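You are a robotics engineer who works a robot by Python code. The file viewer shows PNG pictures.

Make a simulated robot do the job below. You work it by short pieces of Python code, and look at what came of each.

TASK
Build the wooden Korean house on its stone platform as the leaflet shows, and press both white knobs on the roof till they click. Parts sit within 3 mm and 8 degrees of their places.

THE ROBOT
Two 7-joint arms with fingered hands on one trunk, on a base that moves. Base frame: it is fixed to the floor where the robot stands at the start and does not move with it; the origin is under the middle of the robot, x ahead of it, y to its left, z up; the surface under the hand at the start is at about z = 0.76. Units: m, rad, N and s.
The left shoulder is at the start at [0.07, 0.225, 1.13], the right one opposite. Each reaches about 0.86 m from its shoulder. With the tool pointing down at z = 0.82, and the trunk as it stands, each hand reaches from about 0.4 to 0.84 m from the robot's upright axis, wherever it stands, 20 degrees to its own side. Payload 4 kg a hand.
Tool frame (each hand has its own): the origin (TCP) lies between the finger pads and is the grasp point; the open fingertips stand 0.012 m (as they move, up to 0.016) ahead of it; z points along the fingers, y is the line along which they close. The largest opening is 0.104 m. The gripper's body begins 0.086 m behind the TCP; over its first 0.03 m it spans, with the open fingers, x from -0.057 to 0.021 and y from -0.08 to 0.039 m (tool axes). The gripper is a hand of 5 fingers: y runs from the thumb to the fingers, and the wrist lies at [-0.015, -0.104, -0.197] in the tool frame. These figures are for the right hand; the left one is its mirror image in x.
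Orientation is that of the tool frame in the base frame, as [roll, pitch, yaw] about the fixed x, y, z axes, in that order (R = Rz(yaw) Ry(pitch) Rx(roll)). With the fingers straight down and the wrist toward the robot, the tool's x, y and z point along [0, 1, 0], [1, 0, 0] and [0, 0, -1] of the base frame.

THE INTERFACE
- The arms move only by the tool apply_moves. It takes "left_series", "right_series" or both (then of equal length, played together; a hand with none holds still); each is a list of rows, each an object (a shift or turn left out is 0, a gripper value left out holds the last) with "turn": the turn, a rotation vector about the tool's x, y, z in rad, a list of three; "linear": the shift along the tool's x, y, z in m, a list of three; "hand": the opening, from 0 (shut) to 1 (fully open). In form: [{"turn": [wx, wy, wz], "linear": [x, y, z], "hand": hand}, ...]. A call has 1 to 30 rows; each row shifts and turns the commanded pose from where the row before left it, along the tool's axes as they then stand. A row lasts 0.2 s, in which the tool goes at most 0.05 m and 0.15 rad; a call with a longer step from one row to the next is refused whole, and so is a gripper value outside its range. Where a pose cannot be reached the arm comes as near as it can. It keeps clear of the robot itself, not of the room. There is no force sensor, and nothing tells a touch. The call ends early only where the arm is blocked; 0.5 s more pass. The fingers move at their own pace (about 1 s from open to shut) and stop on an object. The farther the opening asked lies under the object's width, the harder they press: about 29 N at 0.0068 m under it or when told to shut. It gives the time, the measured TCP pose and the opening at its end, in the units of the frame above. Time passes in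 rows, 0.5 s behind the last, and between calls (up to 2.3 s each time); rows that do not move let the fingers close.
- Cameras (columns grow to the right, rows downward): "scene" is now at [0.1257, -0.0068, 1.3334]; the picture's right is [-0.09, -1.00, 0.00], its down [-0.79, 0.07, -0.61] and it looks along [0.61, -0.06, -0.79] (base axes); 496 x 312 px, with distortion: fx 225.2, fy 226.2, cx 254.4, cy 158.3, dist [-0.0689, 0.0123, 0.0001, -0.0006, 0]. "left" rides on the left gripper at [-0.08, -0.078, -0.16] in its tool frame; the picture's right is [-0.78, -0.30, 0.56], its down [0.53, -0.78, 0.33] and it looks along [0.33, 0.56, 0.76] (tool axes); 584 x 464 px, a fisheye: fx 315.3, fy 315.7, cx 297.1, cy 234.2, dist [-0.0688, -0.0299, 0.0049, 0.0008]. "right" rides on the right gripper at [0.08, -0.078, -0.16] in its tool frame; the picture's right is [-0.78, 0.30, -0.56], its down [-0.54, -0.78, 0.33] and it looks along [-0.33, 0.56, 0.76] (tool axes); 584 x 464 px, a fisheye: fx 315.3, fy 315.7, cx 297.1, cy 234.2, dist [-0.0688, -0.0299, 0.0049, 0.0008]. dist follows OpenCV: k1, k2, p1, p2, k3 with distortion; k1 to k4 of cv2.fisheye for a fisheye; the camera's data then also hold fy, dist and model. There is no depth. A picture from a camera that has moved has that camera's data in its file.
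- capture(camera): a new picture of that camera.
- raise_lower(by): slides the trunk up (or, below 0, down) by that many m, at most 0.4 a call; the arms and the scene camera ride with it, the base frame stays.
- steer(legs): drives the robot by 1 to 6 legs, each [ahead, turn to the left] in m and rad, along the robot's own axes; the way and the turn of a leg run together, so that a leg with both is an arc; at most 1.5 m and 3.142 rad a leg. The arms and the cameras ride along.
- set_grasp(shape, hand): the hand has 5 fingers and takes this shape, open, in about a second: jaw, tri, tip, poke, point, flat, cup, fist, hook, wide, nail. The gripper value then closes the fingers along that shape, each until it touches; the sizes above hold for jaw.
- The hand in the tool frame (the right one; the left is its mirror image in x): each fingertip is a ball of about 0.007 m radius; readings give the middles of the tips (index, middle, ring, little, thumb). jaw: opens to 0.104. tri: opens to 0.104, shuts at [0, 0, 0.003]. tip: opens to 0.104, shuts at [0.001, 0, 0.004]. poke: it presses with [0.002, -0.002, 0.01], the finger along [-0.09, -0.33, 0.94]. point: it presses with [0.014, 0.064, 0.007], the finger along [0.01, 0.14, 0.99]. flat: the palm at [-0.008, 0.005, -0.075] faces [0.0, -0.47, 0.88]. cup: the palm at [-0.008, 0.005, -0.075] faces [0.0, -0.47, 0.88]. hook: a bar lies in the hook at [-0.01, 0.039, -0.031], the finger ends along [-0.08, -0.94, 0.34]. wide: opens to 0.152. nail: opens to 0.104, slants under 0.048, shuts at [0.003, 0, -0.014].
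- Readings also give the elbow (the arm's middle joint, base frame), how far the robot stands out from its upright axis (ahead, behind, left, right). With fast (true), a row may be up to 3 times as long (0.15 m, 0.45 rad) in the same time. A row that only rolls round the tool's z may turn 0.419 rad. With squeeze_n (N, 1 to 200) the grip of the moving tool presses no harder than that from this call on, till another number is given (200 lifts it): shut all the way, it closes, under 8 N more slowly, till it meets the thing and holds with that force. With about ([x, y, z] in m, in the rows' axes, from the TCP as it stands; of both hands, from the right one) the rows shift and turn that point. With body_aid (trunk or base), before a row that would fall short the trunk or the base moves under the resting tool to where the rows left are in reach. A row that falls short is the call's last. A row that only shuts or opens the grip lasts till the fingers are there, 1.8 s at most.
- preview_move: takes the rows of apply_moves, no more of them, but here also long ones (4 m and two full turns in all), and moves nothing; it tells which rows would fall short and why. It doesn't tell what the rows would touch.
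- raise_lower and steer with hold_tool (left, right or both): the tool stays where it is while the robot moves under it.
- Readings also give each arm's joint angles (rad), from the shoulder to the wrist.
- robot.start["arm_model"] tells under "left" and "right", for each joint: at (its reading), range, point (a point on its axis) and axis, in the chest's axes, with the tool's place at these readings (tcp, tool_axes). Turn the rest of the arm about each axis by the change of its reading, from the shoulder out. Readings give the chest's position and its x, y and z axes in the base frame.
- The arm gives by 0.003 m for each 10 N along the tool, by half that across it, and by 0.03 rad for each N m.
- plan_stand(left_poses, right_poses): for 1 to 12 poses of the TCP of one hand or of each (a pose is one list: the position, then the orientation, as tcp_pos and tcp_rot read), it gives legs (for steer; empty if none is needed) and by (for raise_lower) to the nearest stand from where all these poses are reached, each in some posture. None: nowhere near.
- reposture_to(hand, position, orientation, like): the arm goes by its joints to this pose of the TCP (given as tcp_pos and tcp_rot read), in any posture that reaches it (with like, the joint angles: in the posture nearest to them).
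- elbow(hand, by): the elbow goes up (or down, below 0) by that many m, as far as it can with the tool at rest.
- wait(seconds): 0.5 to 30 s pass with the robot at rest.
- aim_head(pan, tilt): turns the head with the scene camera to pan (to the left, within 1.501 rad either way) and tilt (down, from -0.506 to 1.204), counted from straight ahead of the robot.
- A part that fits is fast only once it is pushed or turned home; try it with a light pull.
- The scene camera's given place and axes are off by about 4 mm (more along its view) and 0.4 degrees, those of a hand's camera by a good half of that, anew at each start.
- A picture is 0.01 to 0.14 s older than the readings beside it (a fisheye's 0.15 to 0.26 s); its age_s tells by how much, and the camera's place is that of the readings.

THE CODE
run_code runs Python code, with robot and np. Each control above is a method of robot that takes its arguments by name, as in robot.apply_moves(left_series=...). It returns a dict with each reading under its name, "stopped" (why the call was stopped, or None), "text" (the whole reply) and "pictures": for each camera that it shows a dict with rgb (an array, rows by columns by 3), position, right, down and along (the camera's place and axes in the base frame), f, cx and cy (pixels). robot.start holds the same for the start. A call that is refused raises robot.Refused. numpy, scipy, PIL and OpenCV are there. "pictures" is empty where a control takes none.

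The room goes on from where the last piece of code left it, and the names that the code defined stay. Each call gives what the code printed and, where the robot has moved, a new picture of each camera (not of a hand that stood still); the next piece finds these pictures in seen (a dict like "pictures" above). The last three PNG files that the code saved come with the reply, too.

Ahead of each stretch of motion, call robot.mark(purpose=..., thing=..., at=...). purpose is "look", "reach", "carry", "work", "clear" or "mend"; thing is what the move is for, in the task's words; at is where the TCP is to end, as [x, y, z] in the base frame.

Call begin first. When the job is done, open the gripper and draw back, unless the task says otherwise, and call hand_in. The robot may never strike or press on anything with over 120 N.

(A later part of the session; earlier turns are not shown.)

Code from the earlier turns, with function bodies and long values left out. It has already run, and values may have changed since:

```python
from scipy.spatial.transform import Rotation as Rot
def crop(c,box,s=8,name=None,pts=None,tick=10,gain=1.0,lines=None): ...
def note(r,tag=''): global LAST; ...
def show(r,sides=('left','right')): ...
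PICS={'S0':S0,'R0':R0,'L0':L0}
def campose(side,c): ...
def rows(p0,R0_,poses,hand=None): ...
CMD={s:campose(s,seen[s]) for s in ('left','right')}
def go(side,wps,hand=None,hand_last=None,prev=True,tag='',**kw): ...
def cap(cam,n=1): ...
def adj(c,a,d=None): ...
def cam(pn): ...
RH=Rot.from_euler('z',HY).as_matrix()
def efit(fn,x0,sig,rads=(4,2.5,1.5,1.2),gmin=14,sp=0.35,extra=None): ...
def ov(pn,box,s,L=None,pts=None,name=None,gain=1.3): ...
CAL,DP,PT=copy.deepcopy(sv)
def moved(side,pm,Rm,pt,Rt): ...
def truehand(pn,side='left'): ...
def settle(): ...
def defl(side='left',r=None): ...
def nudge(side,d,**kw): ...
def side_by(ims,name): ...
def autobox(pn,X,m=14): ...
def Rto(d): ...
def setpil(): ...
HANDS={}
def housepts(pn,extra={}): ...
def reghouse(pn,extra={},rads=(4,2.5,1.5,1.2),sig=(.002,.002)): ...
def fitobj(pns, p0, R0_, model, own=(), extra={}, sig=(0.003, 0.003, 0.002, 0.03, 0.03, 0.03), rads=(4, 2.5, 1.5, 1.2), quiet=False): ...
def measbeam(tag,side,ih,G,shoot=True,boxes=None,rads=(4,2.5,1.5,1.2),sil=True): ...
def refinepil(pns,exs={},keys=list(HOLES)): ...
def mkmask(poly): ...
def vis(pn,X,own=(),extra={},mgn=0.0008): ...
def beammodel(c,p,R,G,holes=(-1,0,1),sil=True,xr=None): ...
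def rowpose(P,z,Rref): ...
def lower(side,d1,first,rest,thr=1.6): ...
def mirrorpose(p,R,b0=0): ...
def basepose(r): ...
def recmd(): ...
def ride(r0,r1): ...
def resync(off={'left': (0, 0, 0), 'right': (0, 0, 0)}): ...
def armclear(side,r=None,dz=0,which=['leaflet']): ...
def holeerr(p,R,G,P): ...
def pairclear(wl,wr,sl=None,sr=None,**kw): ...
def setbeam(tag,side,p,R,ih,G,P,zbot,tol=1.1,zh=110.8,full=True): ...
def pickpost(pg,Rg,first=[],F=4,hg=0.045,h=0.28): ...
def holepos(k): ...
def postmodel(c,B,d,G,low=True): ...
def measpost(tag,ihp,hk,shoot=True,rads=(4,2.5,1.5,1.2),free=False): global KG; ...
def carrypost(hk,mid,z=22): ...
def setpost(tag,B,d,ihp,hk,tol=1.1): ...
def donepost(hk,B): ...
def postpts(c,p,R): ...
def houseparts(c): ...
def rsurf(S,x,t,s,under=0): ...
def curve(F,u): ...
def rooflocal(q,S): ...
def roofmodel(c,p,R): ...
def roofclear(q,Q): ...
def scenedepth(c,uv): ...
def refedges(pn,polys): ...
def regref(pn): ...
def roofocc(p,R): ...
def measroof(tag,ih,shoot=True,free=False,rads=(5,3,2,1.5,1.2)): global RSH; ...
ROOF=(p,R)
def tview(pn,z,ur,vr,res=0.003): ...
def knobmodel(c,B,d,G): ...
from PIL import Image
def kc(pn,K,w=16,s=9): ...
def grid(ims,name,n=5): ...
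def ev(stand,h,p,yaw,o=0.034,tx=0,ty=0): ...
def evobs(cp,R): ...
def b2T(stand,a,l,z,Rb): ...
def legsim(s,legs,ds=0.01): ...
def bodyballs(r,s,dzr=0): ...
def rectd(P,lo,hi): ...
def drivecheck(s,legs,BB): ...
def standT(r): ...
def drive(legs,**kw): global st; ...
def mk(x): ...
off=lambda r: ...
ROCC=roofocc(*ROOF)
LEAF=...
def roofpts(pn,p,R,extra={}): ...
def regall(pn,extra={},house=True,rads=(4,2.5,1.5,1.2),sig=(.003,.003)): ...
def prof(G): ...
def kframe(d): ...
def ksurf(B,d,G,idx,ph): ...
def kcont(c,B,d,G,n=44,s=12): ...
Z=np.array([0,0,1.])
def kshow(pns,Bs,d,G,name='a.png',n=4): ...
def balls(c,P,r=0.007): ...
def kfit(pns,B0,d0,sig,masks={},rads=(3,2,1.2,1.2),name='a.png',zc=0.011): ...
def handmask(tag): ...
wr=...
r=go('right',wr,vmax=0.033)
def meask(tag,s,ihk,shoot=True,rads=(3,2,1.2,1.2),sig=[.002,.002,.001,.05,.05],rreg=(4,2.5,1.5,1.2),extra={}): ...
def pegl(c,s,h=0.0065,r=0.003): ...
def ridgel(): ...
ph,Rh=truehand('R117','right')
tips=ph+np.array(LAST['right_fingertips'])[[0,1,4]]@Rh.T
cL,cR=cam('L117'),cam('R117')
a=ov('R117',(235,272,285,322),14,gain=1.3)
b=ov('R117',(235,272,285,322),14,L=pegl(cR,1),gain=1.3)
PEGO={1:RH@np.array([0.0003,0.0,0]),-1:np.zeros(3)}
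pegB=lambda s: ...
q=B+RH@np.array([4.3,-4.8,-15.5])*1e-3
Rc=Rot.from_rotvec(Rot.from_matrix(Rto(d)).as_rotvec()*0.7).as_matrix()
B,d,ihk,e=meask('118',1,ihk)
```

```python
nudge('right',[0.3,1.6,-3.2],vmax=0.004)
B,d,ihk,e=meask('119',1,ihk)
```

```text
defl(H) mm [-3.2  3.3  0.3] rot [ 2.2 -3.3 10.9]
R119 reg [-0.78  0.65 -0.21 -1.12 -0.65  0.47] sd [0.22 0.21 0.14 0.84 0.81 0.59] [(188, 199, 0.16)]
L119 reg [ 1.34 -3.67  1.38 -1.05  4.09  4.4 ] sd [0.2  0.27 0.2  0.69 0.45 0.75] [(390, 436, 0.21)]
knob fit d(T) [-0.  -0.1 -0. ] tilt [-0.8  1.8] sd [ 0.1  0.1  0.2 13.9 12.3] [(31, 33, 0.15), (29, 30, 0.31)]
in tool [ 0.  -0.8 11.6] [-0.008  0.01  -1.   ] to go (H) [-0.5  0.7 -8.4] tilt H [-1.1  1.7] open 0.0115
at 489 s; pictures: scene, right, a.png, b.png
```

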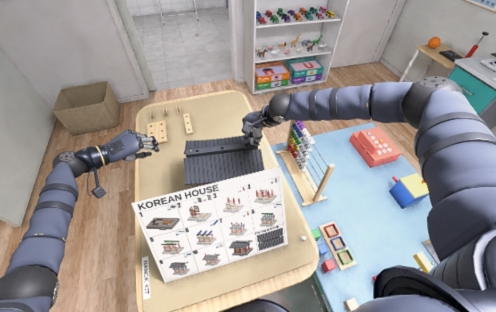

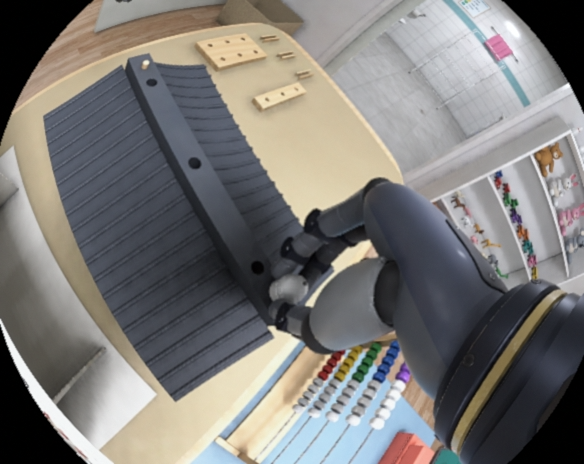

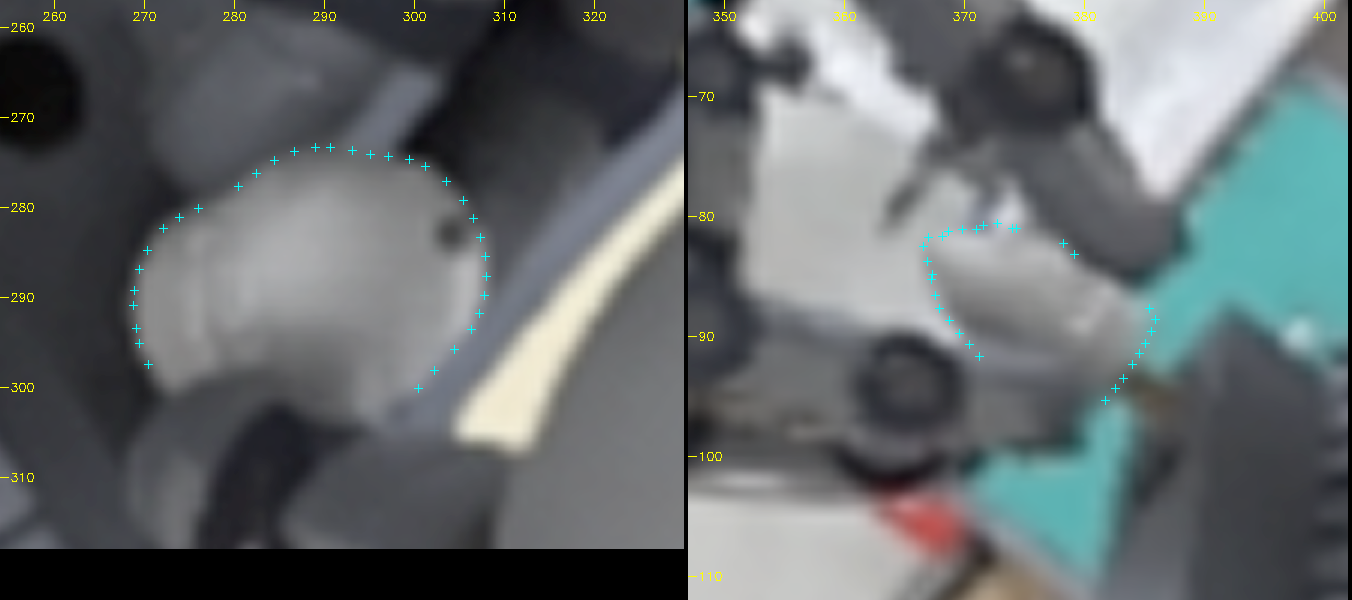

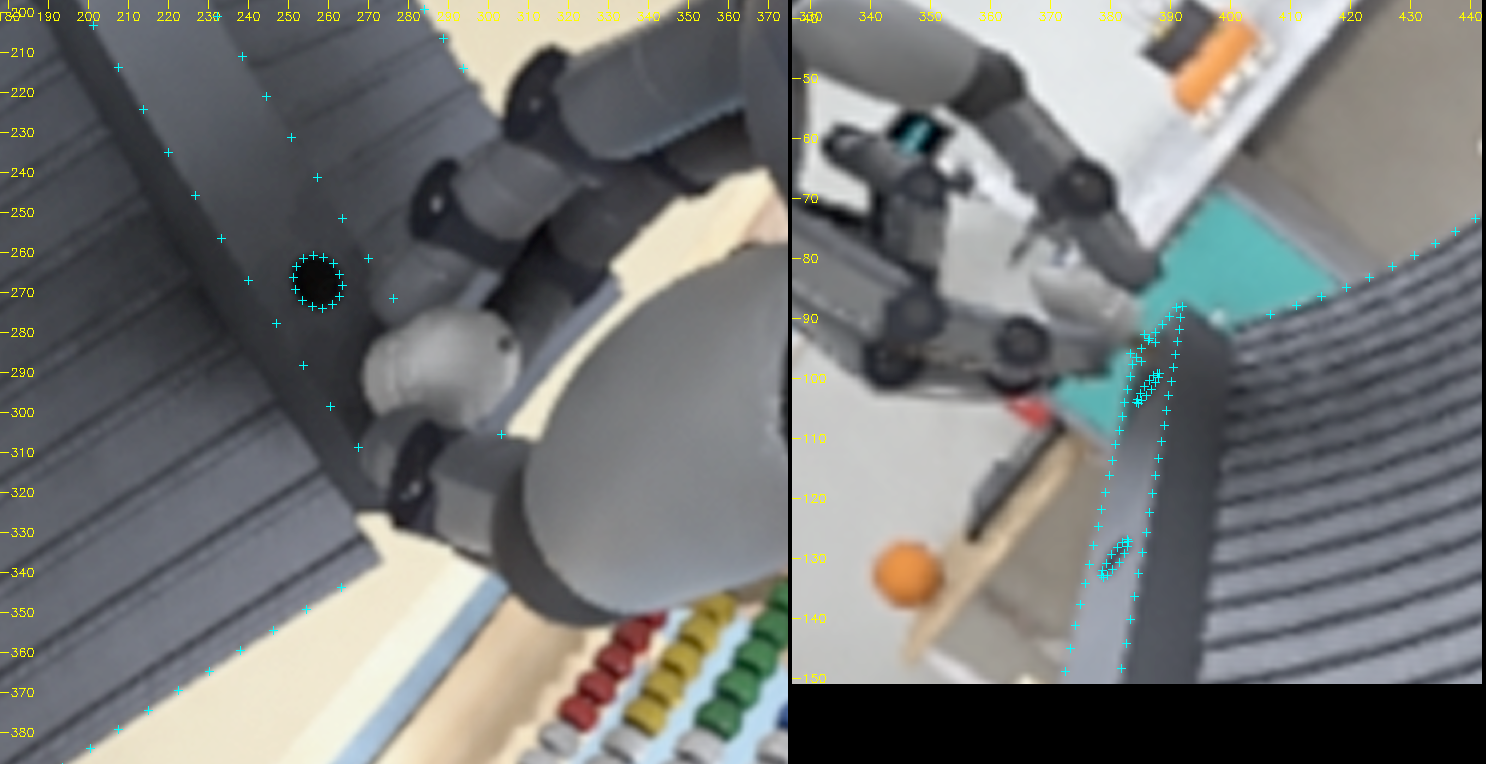

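```python
ok=lower('right',[-0.3,0.6],5.5,0,thr=1.8); print(ok)
B,d,ihk,e=meask('120',1,ihk)
```

```text
defl(H) mm [-3.7  2.5  0.6] rot [ 0.5 -4.2 10.9]
True
defl(H) mm [-4.   2.3  0.6] rot [ 2.2 -3.3 10.9]
R120 reg [ 0.04  0.34 -0.85 -0.34  0.18 -0.12] sd [0.22 0.2  0.13 0.82 0.79 0.56] [(185, 197, 0.17)]
L120 reg [ 1.36 -3.45  1.33 -1.35  3.84  4.25] sd [0.21 0.27 0.21 0.7  0.48 0.8 ] [(374, 428, 0.21)]
knob fit d(T) [ 0.3 -0.2  0.1] tilt [-2.6  3.1] sd [ 0.1  0.2  0.2 13.8 11. ] [(31, 33, 0.14), (28, 30, 0.21)]
in tool [-0.1 -1.1 11.5] [ 0.013  0.042 -0.999] to go (H) [-0.3  0.4 -3.5] tilt H [-3.1  2.7] open 0.0118
at 491 s; pictures: scene, right, a.png, b.png
```

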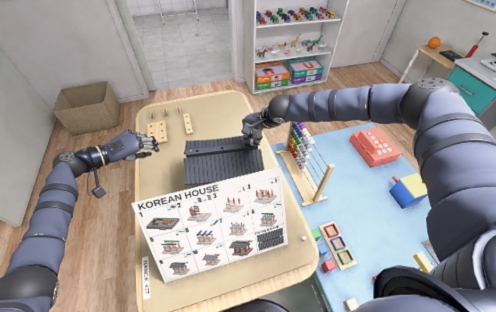

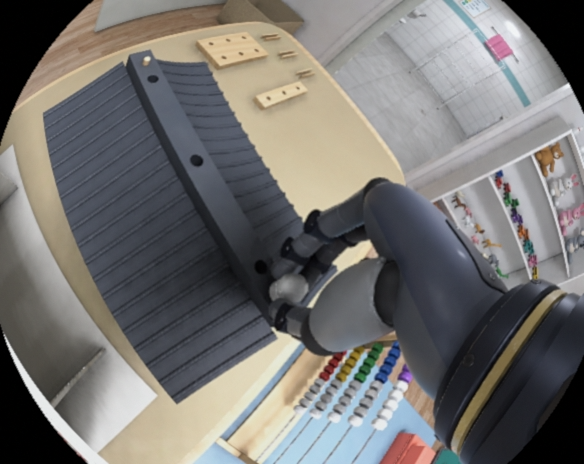

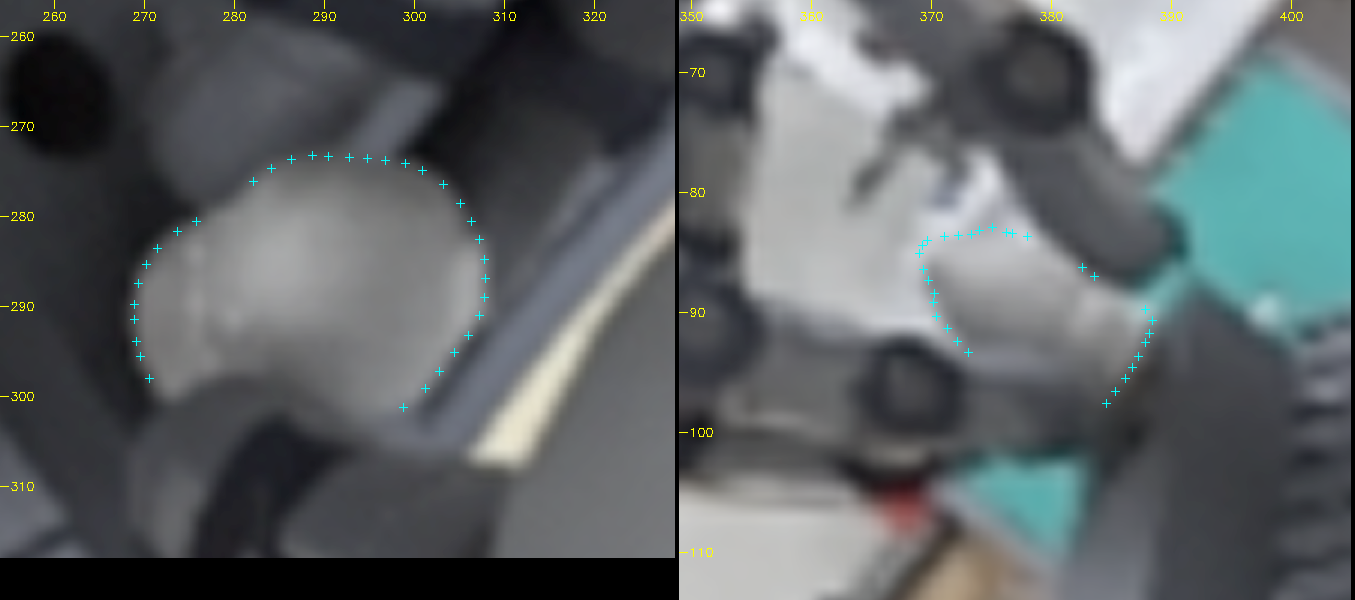

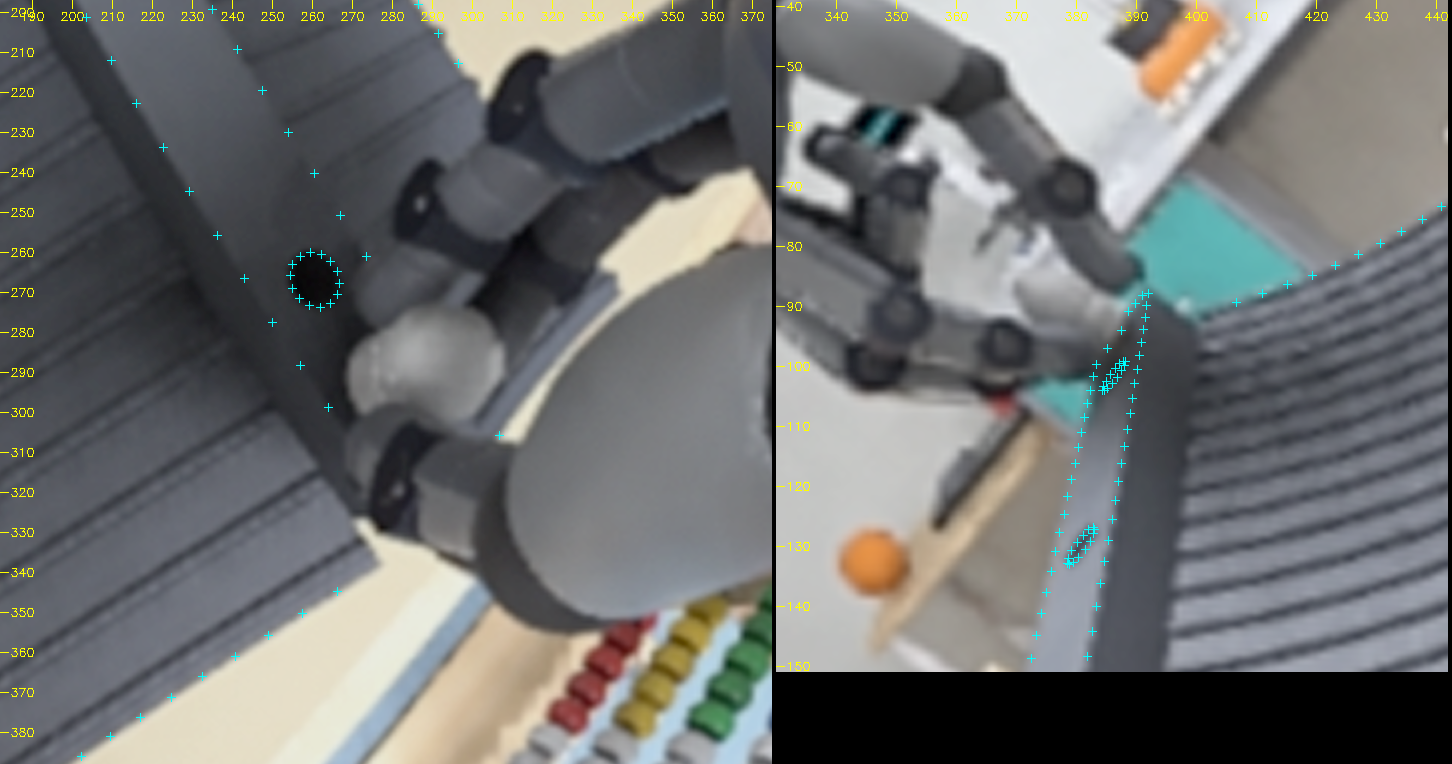

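```python
robot.mark(purpose='work',thing='white knob',at=[float(v) for v in pegB(1)+[0,0,0.0115]])
ok=lower('right',[0.4,-0.4],4.0,0,thr=1.8); print(ok,LAST['right_fingertips'])
B,d,ihk,e=meask('121',1,ihk)
```

```text
defl(H) mm [-3.4  3.2  1.4] rot [ 6.7 -3.1 11. ]
True [[0.0095, 0.0104, 0.0036], [-0.0085, 0.0111, 0.0045], [-0.0253, -0.0046, -0.0637], [-0.0373, -0.0061, -0.0685], [-0.0001, -0.0142, 0.0016]]
defl(H) mm [-3.7  3.3  1.7] rot [ 6.7 -3.1 11. ]
R121 reg [-0.01  0.19 -0.44  0.63 -2.74  4.44] sd [0.21 0.2  0.13 0.82 0.76 0.57] [(187, 197, 0.17)]
L121 reg [ 2.26 -4.35 -0.02  0.02  5.75  5.12] sd [0.2  0.27 0.2  0.67 0.48 0.78] [(374, 419, 0.24)]
knob fit d(T) [-0.  -0.  -0.1] tilt [-1.1  3.9] sd [ 0.1  0.2  0.2 15.1 10.6] [(32, 33, 0.17), (29, 30, 0.33)]
in tool [-0.1 -1.1 11.5] [-0.018  0.052 -0.999] to go (H) [-0.3  0.2 -1. ] tilt H [-1.7  3.7] open 0.0121
at 493 s; pictures: scene, a.png, b.png
```

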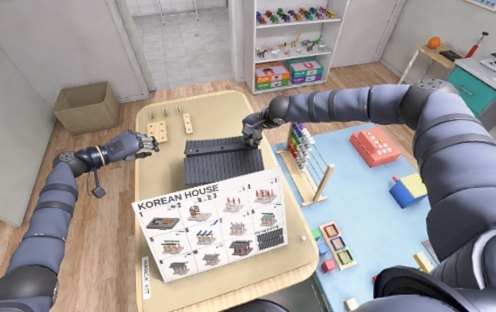

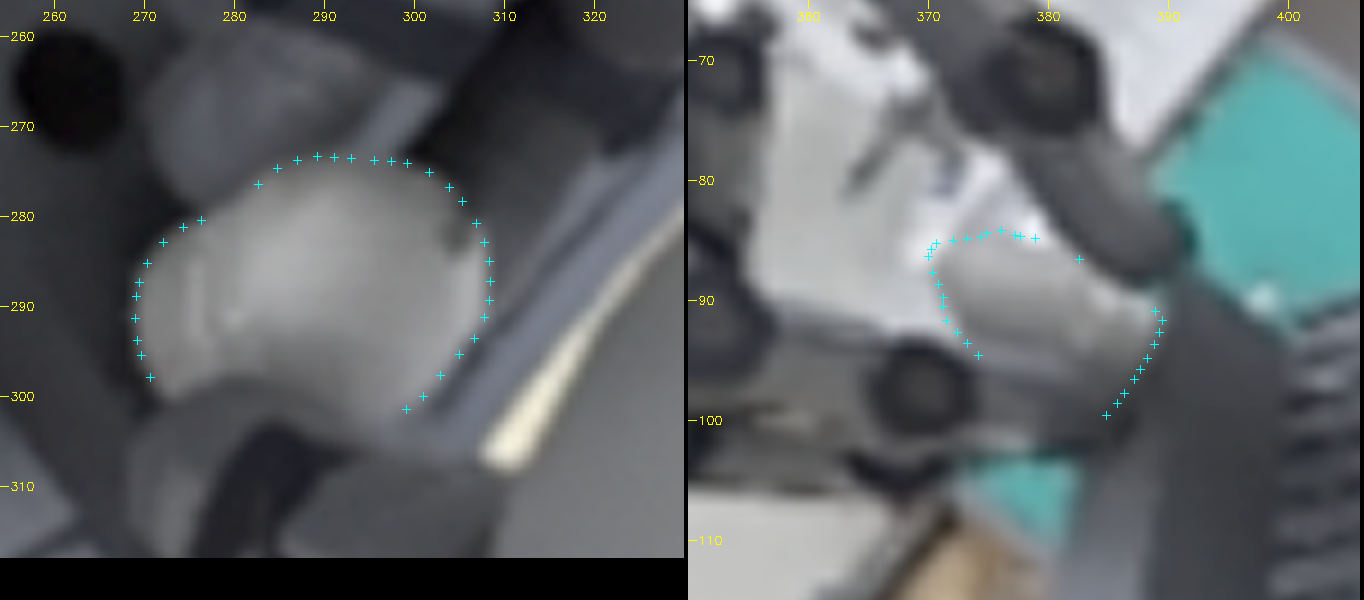

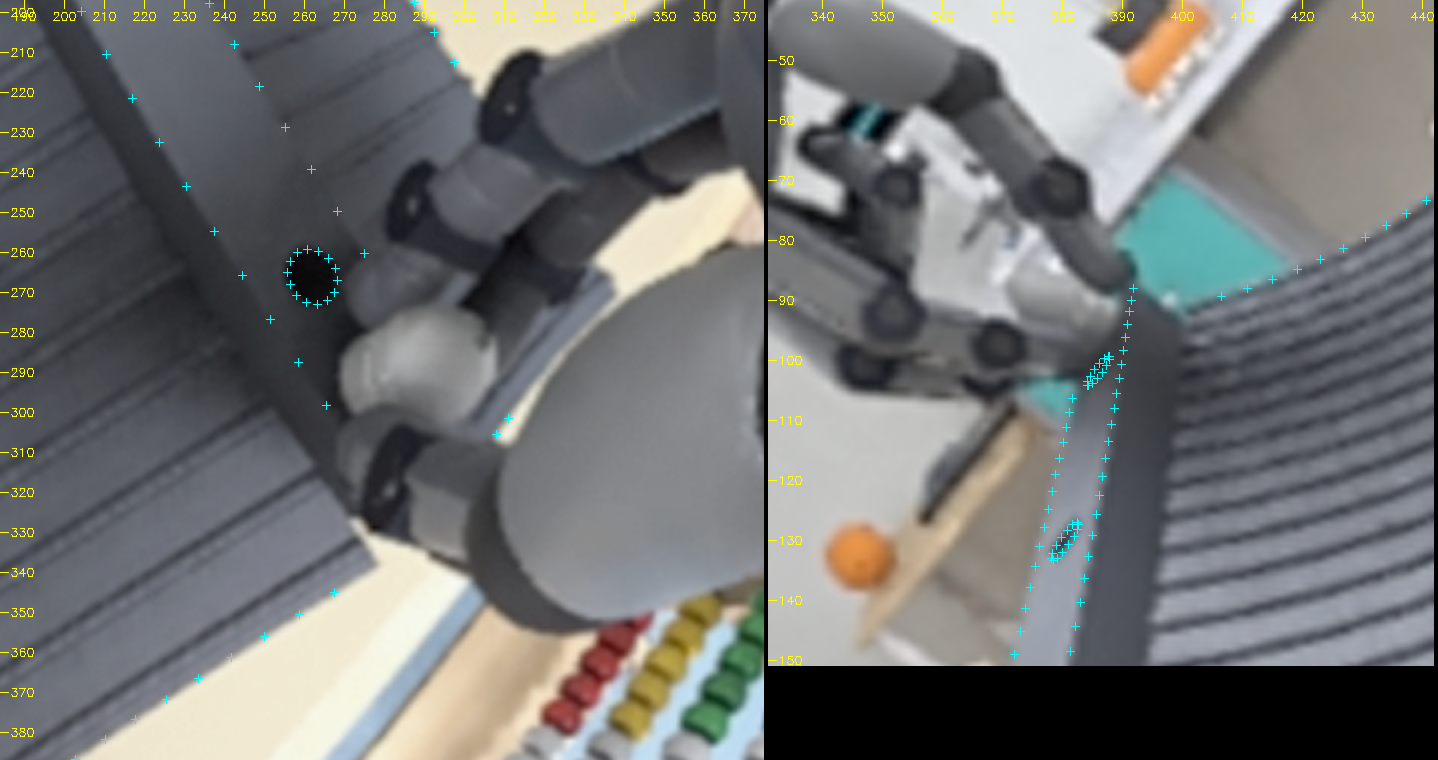

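```python
def roofrel(pn,extra={}):
    # roof pose relative to the house below, from one picture
    c0=cam(pn); XH=housepts(pn,{**ROCC,**LEAF,**extra}); XR=roofpts(pn,*ROOF,extra); c0=adj(PICS[pn],CAL[pn[0]]); c0['mask']=None
    def fn(x):
        c=adj(c0,np.zeros(9),x[:6]); D=Rot.from_rotvec(RH@x[9:12]).as_matrix(); return [(c,)+XH,(c,ROOF[0]+RH@x[6:9]+(XR[0]-ROOF[0])@D.T,XR[1]@D.T)]
    x,sd,info=efit(fn,np.r_[DP[pn],np.zeros(6)],[.001]*3+[.002]*3+[.001]*3+[.02]*3,(2.5,1.5,1.2,1.2)); print(pn,'roof shift H',np.round(x[6:9]*1e3,1),'rot mrad',np.round(x[9:]*1e3,1),'sd',np.round(sd[6:]*1e3,1),info); return x
for t in ('113','119','120','121'): roofrel('L'+t)
def diffim(a,b,box,s=5):
    A,B_=[crop(PICS[k],box,s).astype(float).mean(2) for k in (a,b)]; B_*=A.mean()/B_.mean(); return np.dstack([A,B_,B_]).clip(0,255).astype(np.uint8)
Image.fromarray(diffim('L120','L121',(335,60,560,320),4)).save('a.png')
```

```text
L113 roof shift H [-0.8 -0.3  0.1] rot mrad [6.7 3.5 4.4] sd [0.3 0.3 0.2 1.6 1.1 1.4] [(188, 214, 0.3), (205, 218, 0.16)]
L119 roof shift H [-0.9 -0.6  0.1] rot mrad [8.7 3.4 4.9] sd [0.3 0.3 0.2 1.6 1.1 1.4] [(188, 214, 0.25), (197, 218, 0.18)]
L120 roof shift H [-0.9 -0.5  0.2] rot mrad [8.5 3.5 4.9] sd [0.3 0.3 0.2 1.6 1.1 1.5] [(190, 215, 0.2), (187, 218, 0.17)]
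L121 roof shift H [-0.6 -0.4  0.3] rot mrad [6.3 3.2 3.1] sd [0.3 0.3 0.2 1.5 1.1 1.5] [(191, 215, 0.23), (180, 211, 0.16)]
at 493 s; pictures: a.png
```

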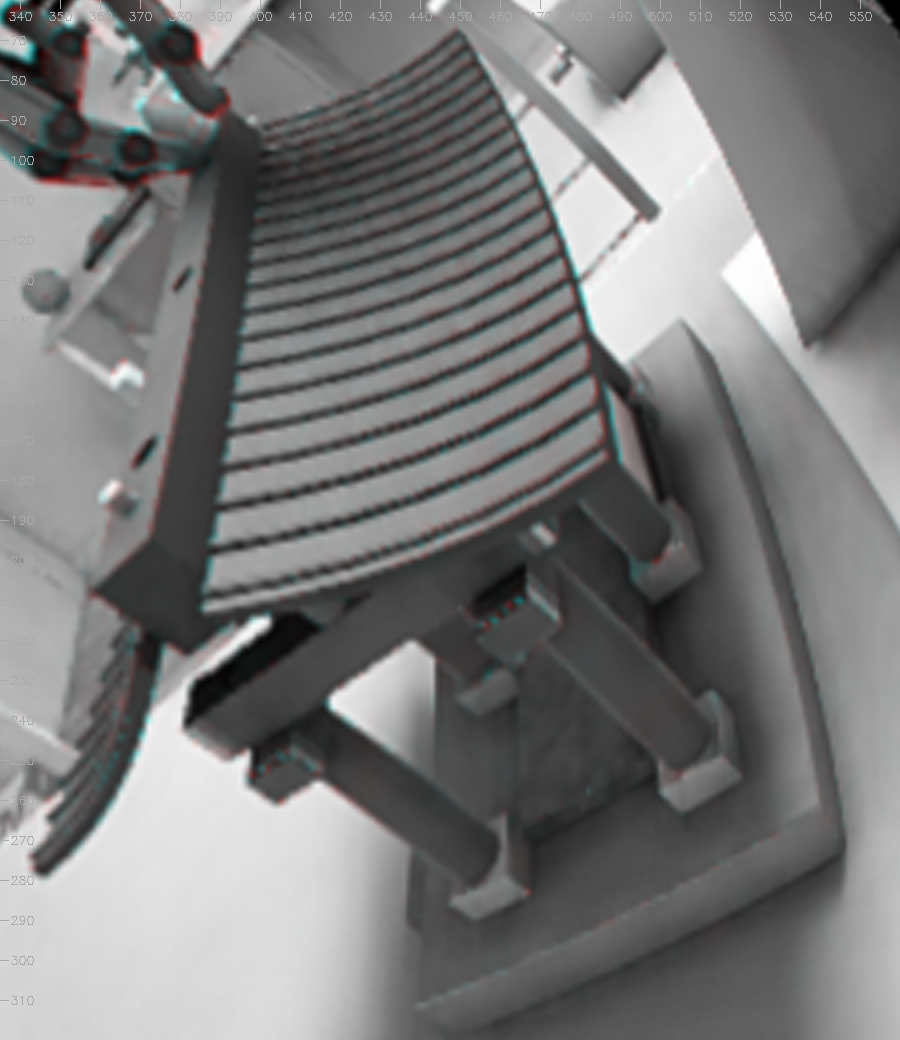

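```python
p,R=CMD['right']; sh=R@np.array([0,-0.0024,0])
robot.mark(purpose='work',thing='white knob',at=[float(v) for v in pegB(1)+[0,0,0.031]])
rw=rows(p,R,[(p+[0,0,0.0012],R)],0.22)+[{'hand':0.22}]
ps=[(p+[0,0,0.008],R),(p+sh*0.5+[0,0,0.02],R),(p+sh+[0,0,0.0275],R)]
rw+=rows(p+[0,0,0.0012],R,ps)+[{'hand':0.0}]
r=note(robot.apply_moves(right_series=rw,squeeze_n=25)); CMD['right']=ps[-1]; print(r['right_opening'],r['right_fingertips'])
def meason(tag,s,B0,shoot=True,sig=[.0008,.0008,.002,.04,.04],pns='RL'):
    if shoot:
        PICS['R'+tag]=cap('right',3); PICS['L'+tag]=cap('left',4); HANDS[tag]=LAST; defl('right')
    ex={'held':('cyl',B0,B0+Z*0.026,0.0105),**KOCC}
    regall('R'+tag,ex,house=False,sig=(.003,.002)); regall('L'+tag,ex); hm=handmask(tag); ph,Rh=truehand('R'+tag,'right')
    B,d=kfit([k+tag for k in pns],B0,Z,sig,{'R'+tag:hm,'L'+tag:hm},zc=0.003)
    print('knob-peg (H)',np.round(RH.T@(B-pegB(s))*1e3,1),'tilt H',np.round(np.degrees(RH.T@d)[:2],1),'apex in tool',np.round(Rh.T@(B+d*0.027-ph)*1e3,1)); roofrel('L'+tag,ex)
    return B,d,Rh.T@(B+d*0.027-ph)
KOCC={}
B,d,ap=meason('122',1,pegB(1)+[0,0,0.001])
```

```text
0.0 [[0.0099, 0.0022, 0.0036], [-0.0087, 0.0022, 0.0037], [-0.0247, -0.0077, -0.056], [-0.0355, -0.0074, -0.063], [0.0002, -0.0053, 0.0031]]
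defl(H) mm [-2.6  2.5  0.4] rot [ 6.3 -4.4 12. ]
R122 reg [ 0.14 -1.01 -0.05 -0.84 -0.9   1.06] sd [0.24 0.23 0.15 0.86 0.84 0.59] [(190, 205, 0.16)]
L122 reg [ 1.86 -4.55  0.67 -1.11  5.73  5.53] sd [0.21 0.27 0.21 0.7  0.48 0.78] [(364, 423, 0.2)]
knob fit d(T) [ 0.4 -0.4  0.4] tilt [0.  1.7] sd [ 0.1  0.1  0.2 17.2 17.3] [(22, 22, 0.12), (42, 42, 0.17)]
knob-peg (H) [ 0.4 -0.4  1.4] tilt H [-0.2  1.7] apex in tool [ 0.6  3.4 10.1]
L122 roof shift H [-0.7 -0.5  0.2] rot mrad [8.6 3.2 3.2] sd [0.3 0.3 0.2 1.5 1.1 1.5] [(189, 215, 0.21), (179, 205, 0.1)]
at 495 s; pictures: scene, right, a.png
```

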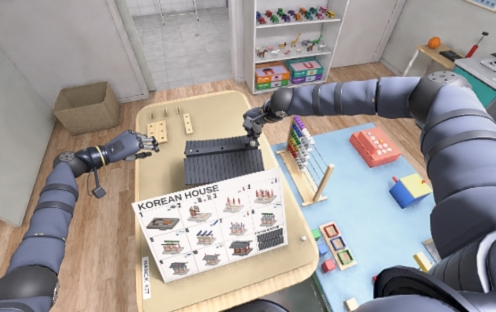

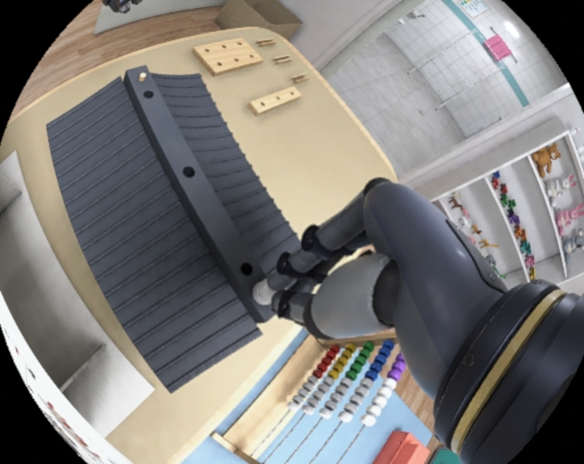

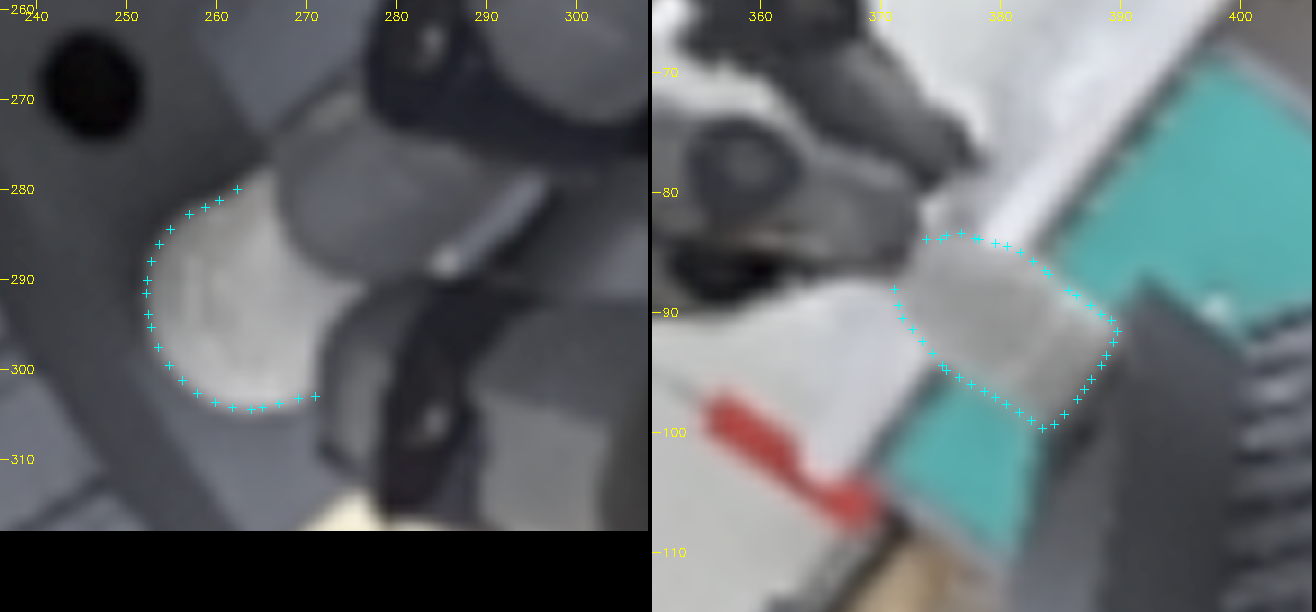

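```python
p,R=CMD['right']; sh=R@np.array([ap[0]-0.0,ap[1]-0.0015,0]); q=p+sh*0.9
ps=[(q-[0,0,z],R) for z in (0.0,0.002,0.004,0.006,0.0075,0.009)]
r=note(robot.apply_moves(right_series=rows(p,R,ps,0.04))); CMD['right']=ps[-1]; print(r['right_opening'],r['right_fingertips'])
B,d,ap=meason('123',1,B)
```

```text
0.0038 [[0.0083, 0.0092, 0.0035], [-0.009, 0.0088, 0.0042], [-0.0247, -0.0077, -0.056], [-0.0358, -0.0079, -0.0625], [0.0003, -0.0104, 0.0028]]
defl(H) mm [-3.5  3.7  2.5] rot [ 6.3 -4.4 12. ]
R123 reg [-1.13  0.36  0.45 -1.09 -2.57  2.11] sd [0.24 0.22 0.15 0.85 0.83 0.58] [(191, 204, 0.16)]
L123 reg [ 1.69 -4.43  0.54 -1.24  5.2   5.22] sd [0.2  0.26 0.21 0.69 0.49 0.76] [(375, 422, 0.21)]
knob fit d(T) [-0.1 -0.   0.1] tilt [-0.1 -0.5] sd [ 0.1  0.1  0.2 16.5 15.5] [(24, 24, 0.09), (34, 34, 0.19)]
knob-peg (H) [ 0.3 -0.5  1.5] tilt H [-0.1 -0.5] apex in tool [-0.  -0.9  2.9]
L123 roof shift H [-0.8 -0.5  0.3] rot mrad [8.5 3.2 3.3] sd [0.3 0.3 0.2 1.6 1.1 1.4] [(192, 216, 0.3), (181, 205, 0.17)]
at 497 s; pictures: scene, right, a.png
```

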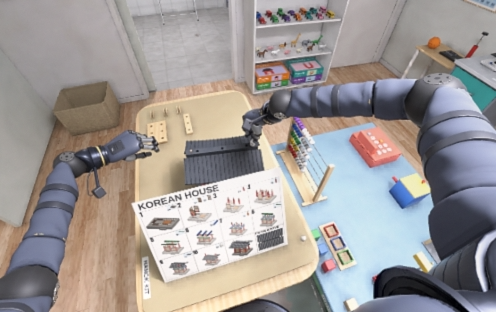

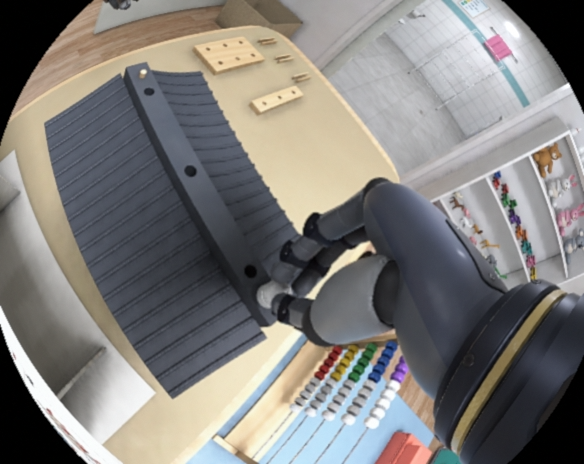

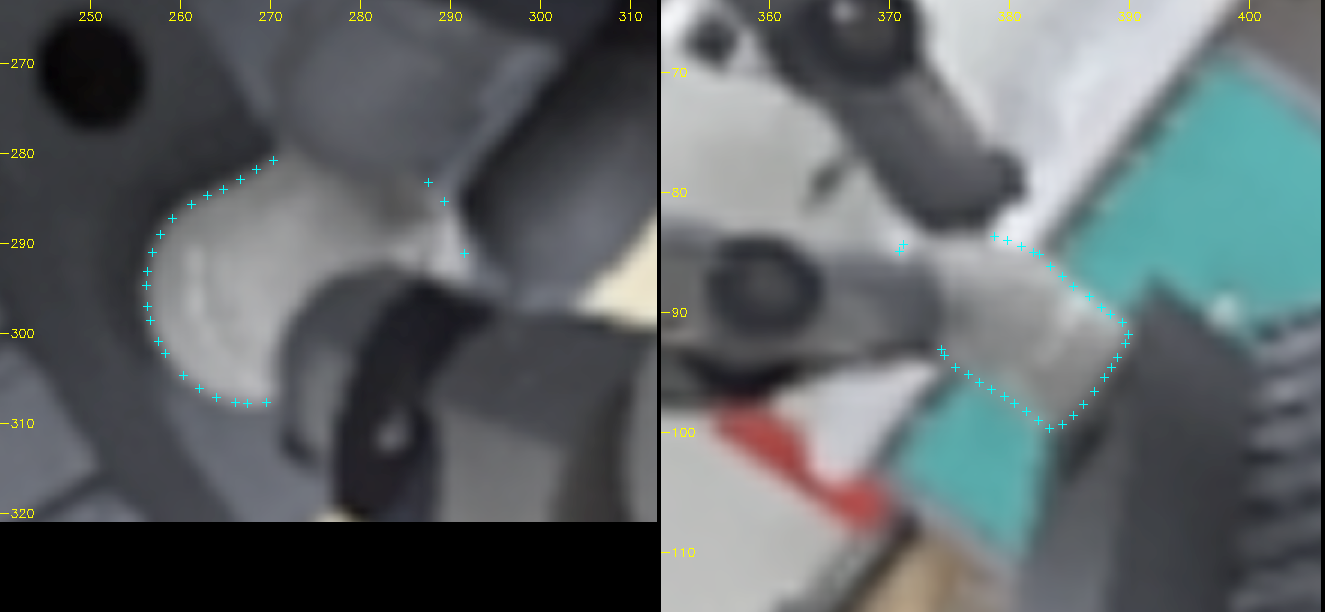

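```python
p,R=CMD['right']; q=p+R@np.array([0,-0.0012,0])
ps=[(q-[0,0,z],R) for z in (0.0008,0.0017,0.0025)]
r=note(robot.apply_moves(right_series=rows(p,R,ps))); CMD['right']=ps[-1]; print(r['right_opening'],r['right_fingertips'])
B,d,ap=meason('124',1,B)
```

```text
0.0041 [[0.0083, 0.0092, 0.0035], [-0.0085, 0.0098, 0.0046], [-0.0247, -0.0077, -0.056], [-0.0358, -0.0079, -0.0625], [0.0003, -0.0104, 0.0028]]
defl(H) mm [-3.7  3.8  2.7] rot [ 6.8 -5.3 13. ]
R124 reg [ -0.93   4.27   1.84 -11.21  -4.57   2.93] sd [0.24 0.22 0.15 0.82 0.85 0.61] [(190, 202, 0.16)]
L124 reg [ 1.67 -4.07 -0.3  -0.48  3.35  5.45] sd [0.21 0.27 0.22 0.73 0.52 0.81] [(364, 423, 0.26)]
knob fit d(T) [-0.3 -0.1 -0.5] tilt [-0.6 -0.7] sd [ 0.1  0.1  0.2 17.3 12.7] [(24, 24, 0.08), (30, 30, 0.34)]
knob-peg (H) [ 0.  -0.6  0.9] tilt H [-0.5 -0.8] apex in tool [ 0.7 -0.8  2. ]
L124 roof shift H [-0.7 -1.1  0.4] rot mrad [19.4  3.2 -1.2] sd [0.3 0.3 0.2 1.5 1.1 1.4] [(188, 215, 0.26), (184, 205, 0.11)]
at 498 s; pictures: scene, a.png
```

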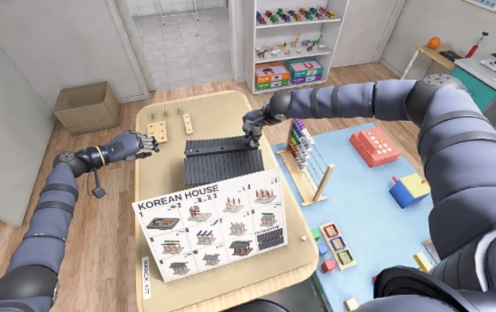

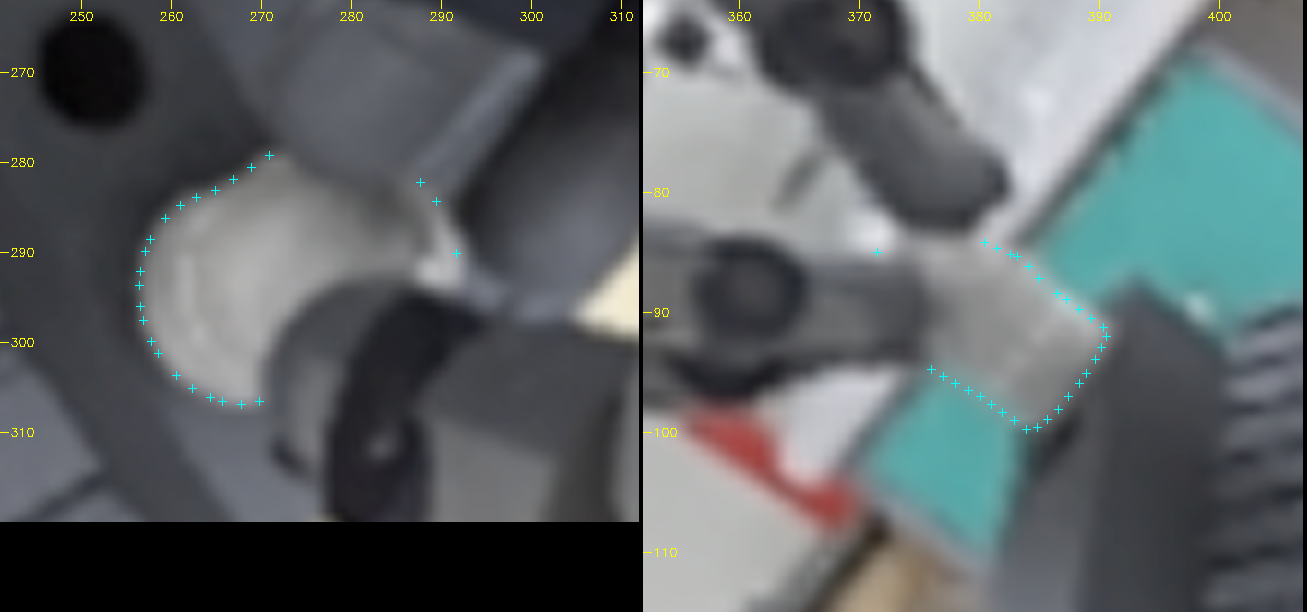

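```python
def gap(tag,s,B0,show_=True,rel=False):
    ex={'held':('cyl',B0,B0+Z*0.026,0.0105),**KOCC}
    import io,contextlib
    with contextlib.redirect_stdout(io.StringIO()):
        regall('R'+tag,ex,house=False,sig=(.005,.02)); regall('L'+tag,ex,house=False,sig=(.005,.02)); hm=handmask(tag)
        B,d=kfit(['R'+tag,'L'+tag],B0,Z,[.0008,.0008,.002,.04,.04],{'R'+tag:hm,'L'+tag:hm},zc=0.003,name='c.png' if show_ else '/tmp/x.png')
    print(tag,'knob-peg (H)',np.round(RH.T@(B-pegB(s))*1e3,1),'tilt',np.round(np.degrees(RH.T@d)[:2],1)); return B,d
for t in ('121','122','123','124'): gap(t,1,pegB(1)+[0,0,0.001],False)
side_by([crop(PICS['L'+t],(366,76,402,110),12,gain=1.6) for t in ('122','123','124')],'a.png')
Image.fromarray(diffim('L123','L124',(335,60,560,320),4)).save('b.png')
```

```text
121 knob-peg (H) [ 0.2 -0.   1.2] tilt [-1.4  2.5]
122 knob-peg (H) [ 0.5 -0.4  1.4] tilt [-0.2  1.1]
123 knob-peg (H) [ 0.3 -0.3  1.4] tilt [ 0.1 -0.6]
124 knob-peg (H) [ 0.  -0.3  0.3] tilt [0.4 0.4]
at 498 s; pictures: x.png, a.png, b.png
```

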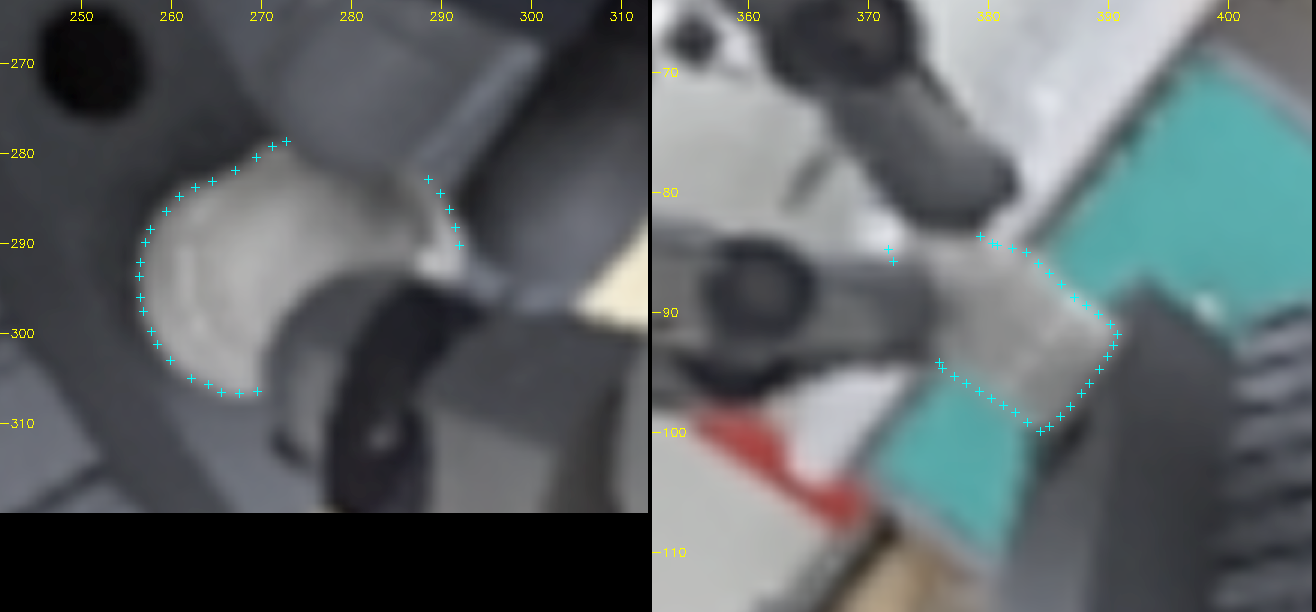

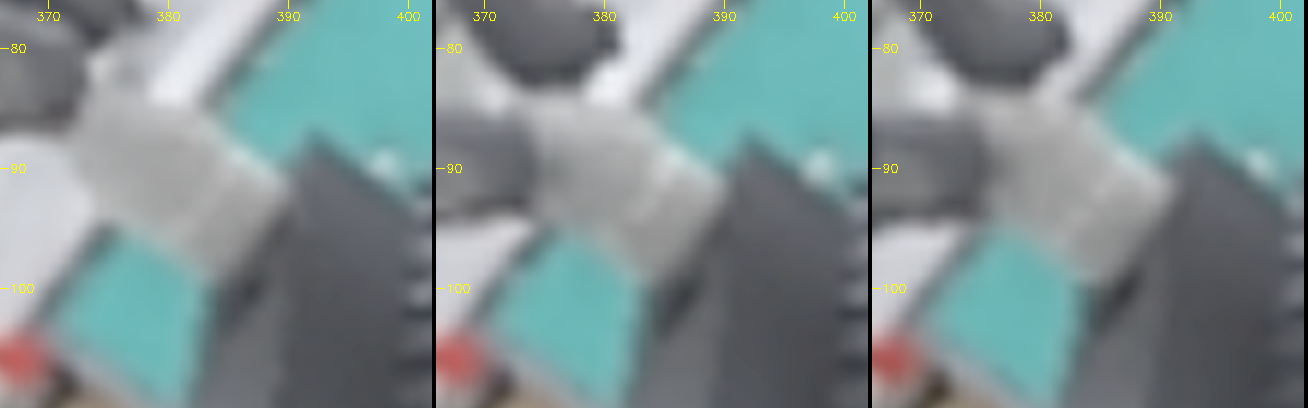

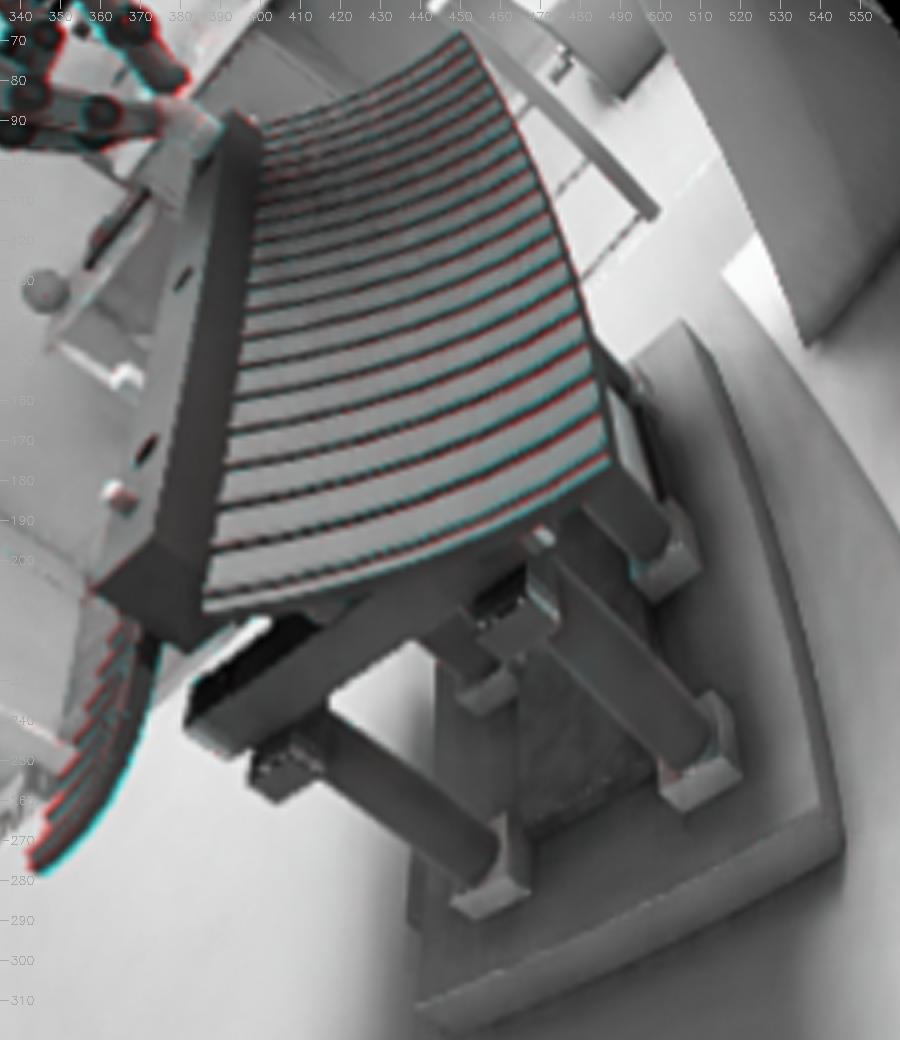

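```python
p,R=CMD['right']; q=p+R@np.array([0,0.0007,0])
ps=[(q-[0,0,z],R) for z in (0.0007,0.0015)]
r=note(robot.apply_moves(right_series=rows(p,R,ps))); CMD['right']=ps[-1]; print(r['right_opening'],r['right_fingertips'])
B,d,ap=meason('125',1,B); B,d=gap('125',1,pegB(1))
```

```text
0.0038 [[0.0083, 0.0092, 0.0035], [-0.0096, 0.0092, 0.0043], [-0.0247, -0.0077, -0.056], [-0.0358, -0.0079, -0.0625], [0.0001, -0.0102, 0.0031]]
defl(H) mm [-3.2  3.1  2.9] rot [ 9.  -5.2 10. ]
R125 reg [ 1.55  1.57  0.98 -1.62 -4.2  12.39] sd [0.25 0.22 0.15 0.83 0.86 0.59] [(189, 201, 0.15)]
L125 reg [ 3.31 -6.21 -0.76  3.24  4.48 11.3 ] sd [0.22 0.26 0.22 0.71 0.52 0.81] [(362, 423, 0.26)]
knob fit d(T) [-0.   0.1 -0.1] tilt [-1.2 -3.5] sd [ 0.1  0.1  0.2 18.1 13.1] [(23, 24, 0.12), (31, 31, 0.21)]
knob-peg (H) [-0.1 -0.5  0.8] tilt H [-0.7 -3.7] apex in tool [ 1.3 -2.2  1.3]
L125 roof shift H [-0.5 -0.8  0.2] rot mrad [14.3  2.4 -4.9] sd [0.3 0.3 0.2 1.6 1.2 1.5] [(189, 214, 0.29), (185, 205, 0.17)]
125 knob-peg (H) [-0.1 -0.6  0.9] tilt [-0.2 -0.2]
at 498 s; pictures: scene, a.png, c.png
```

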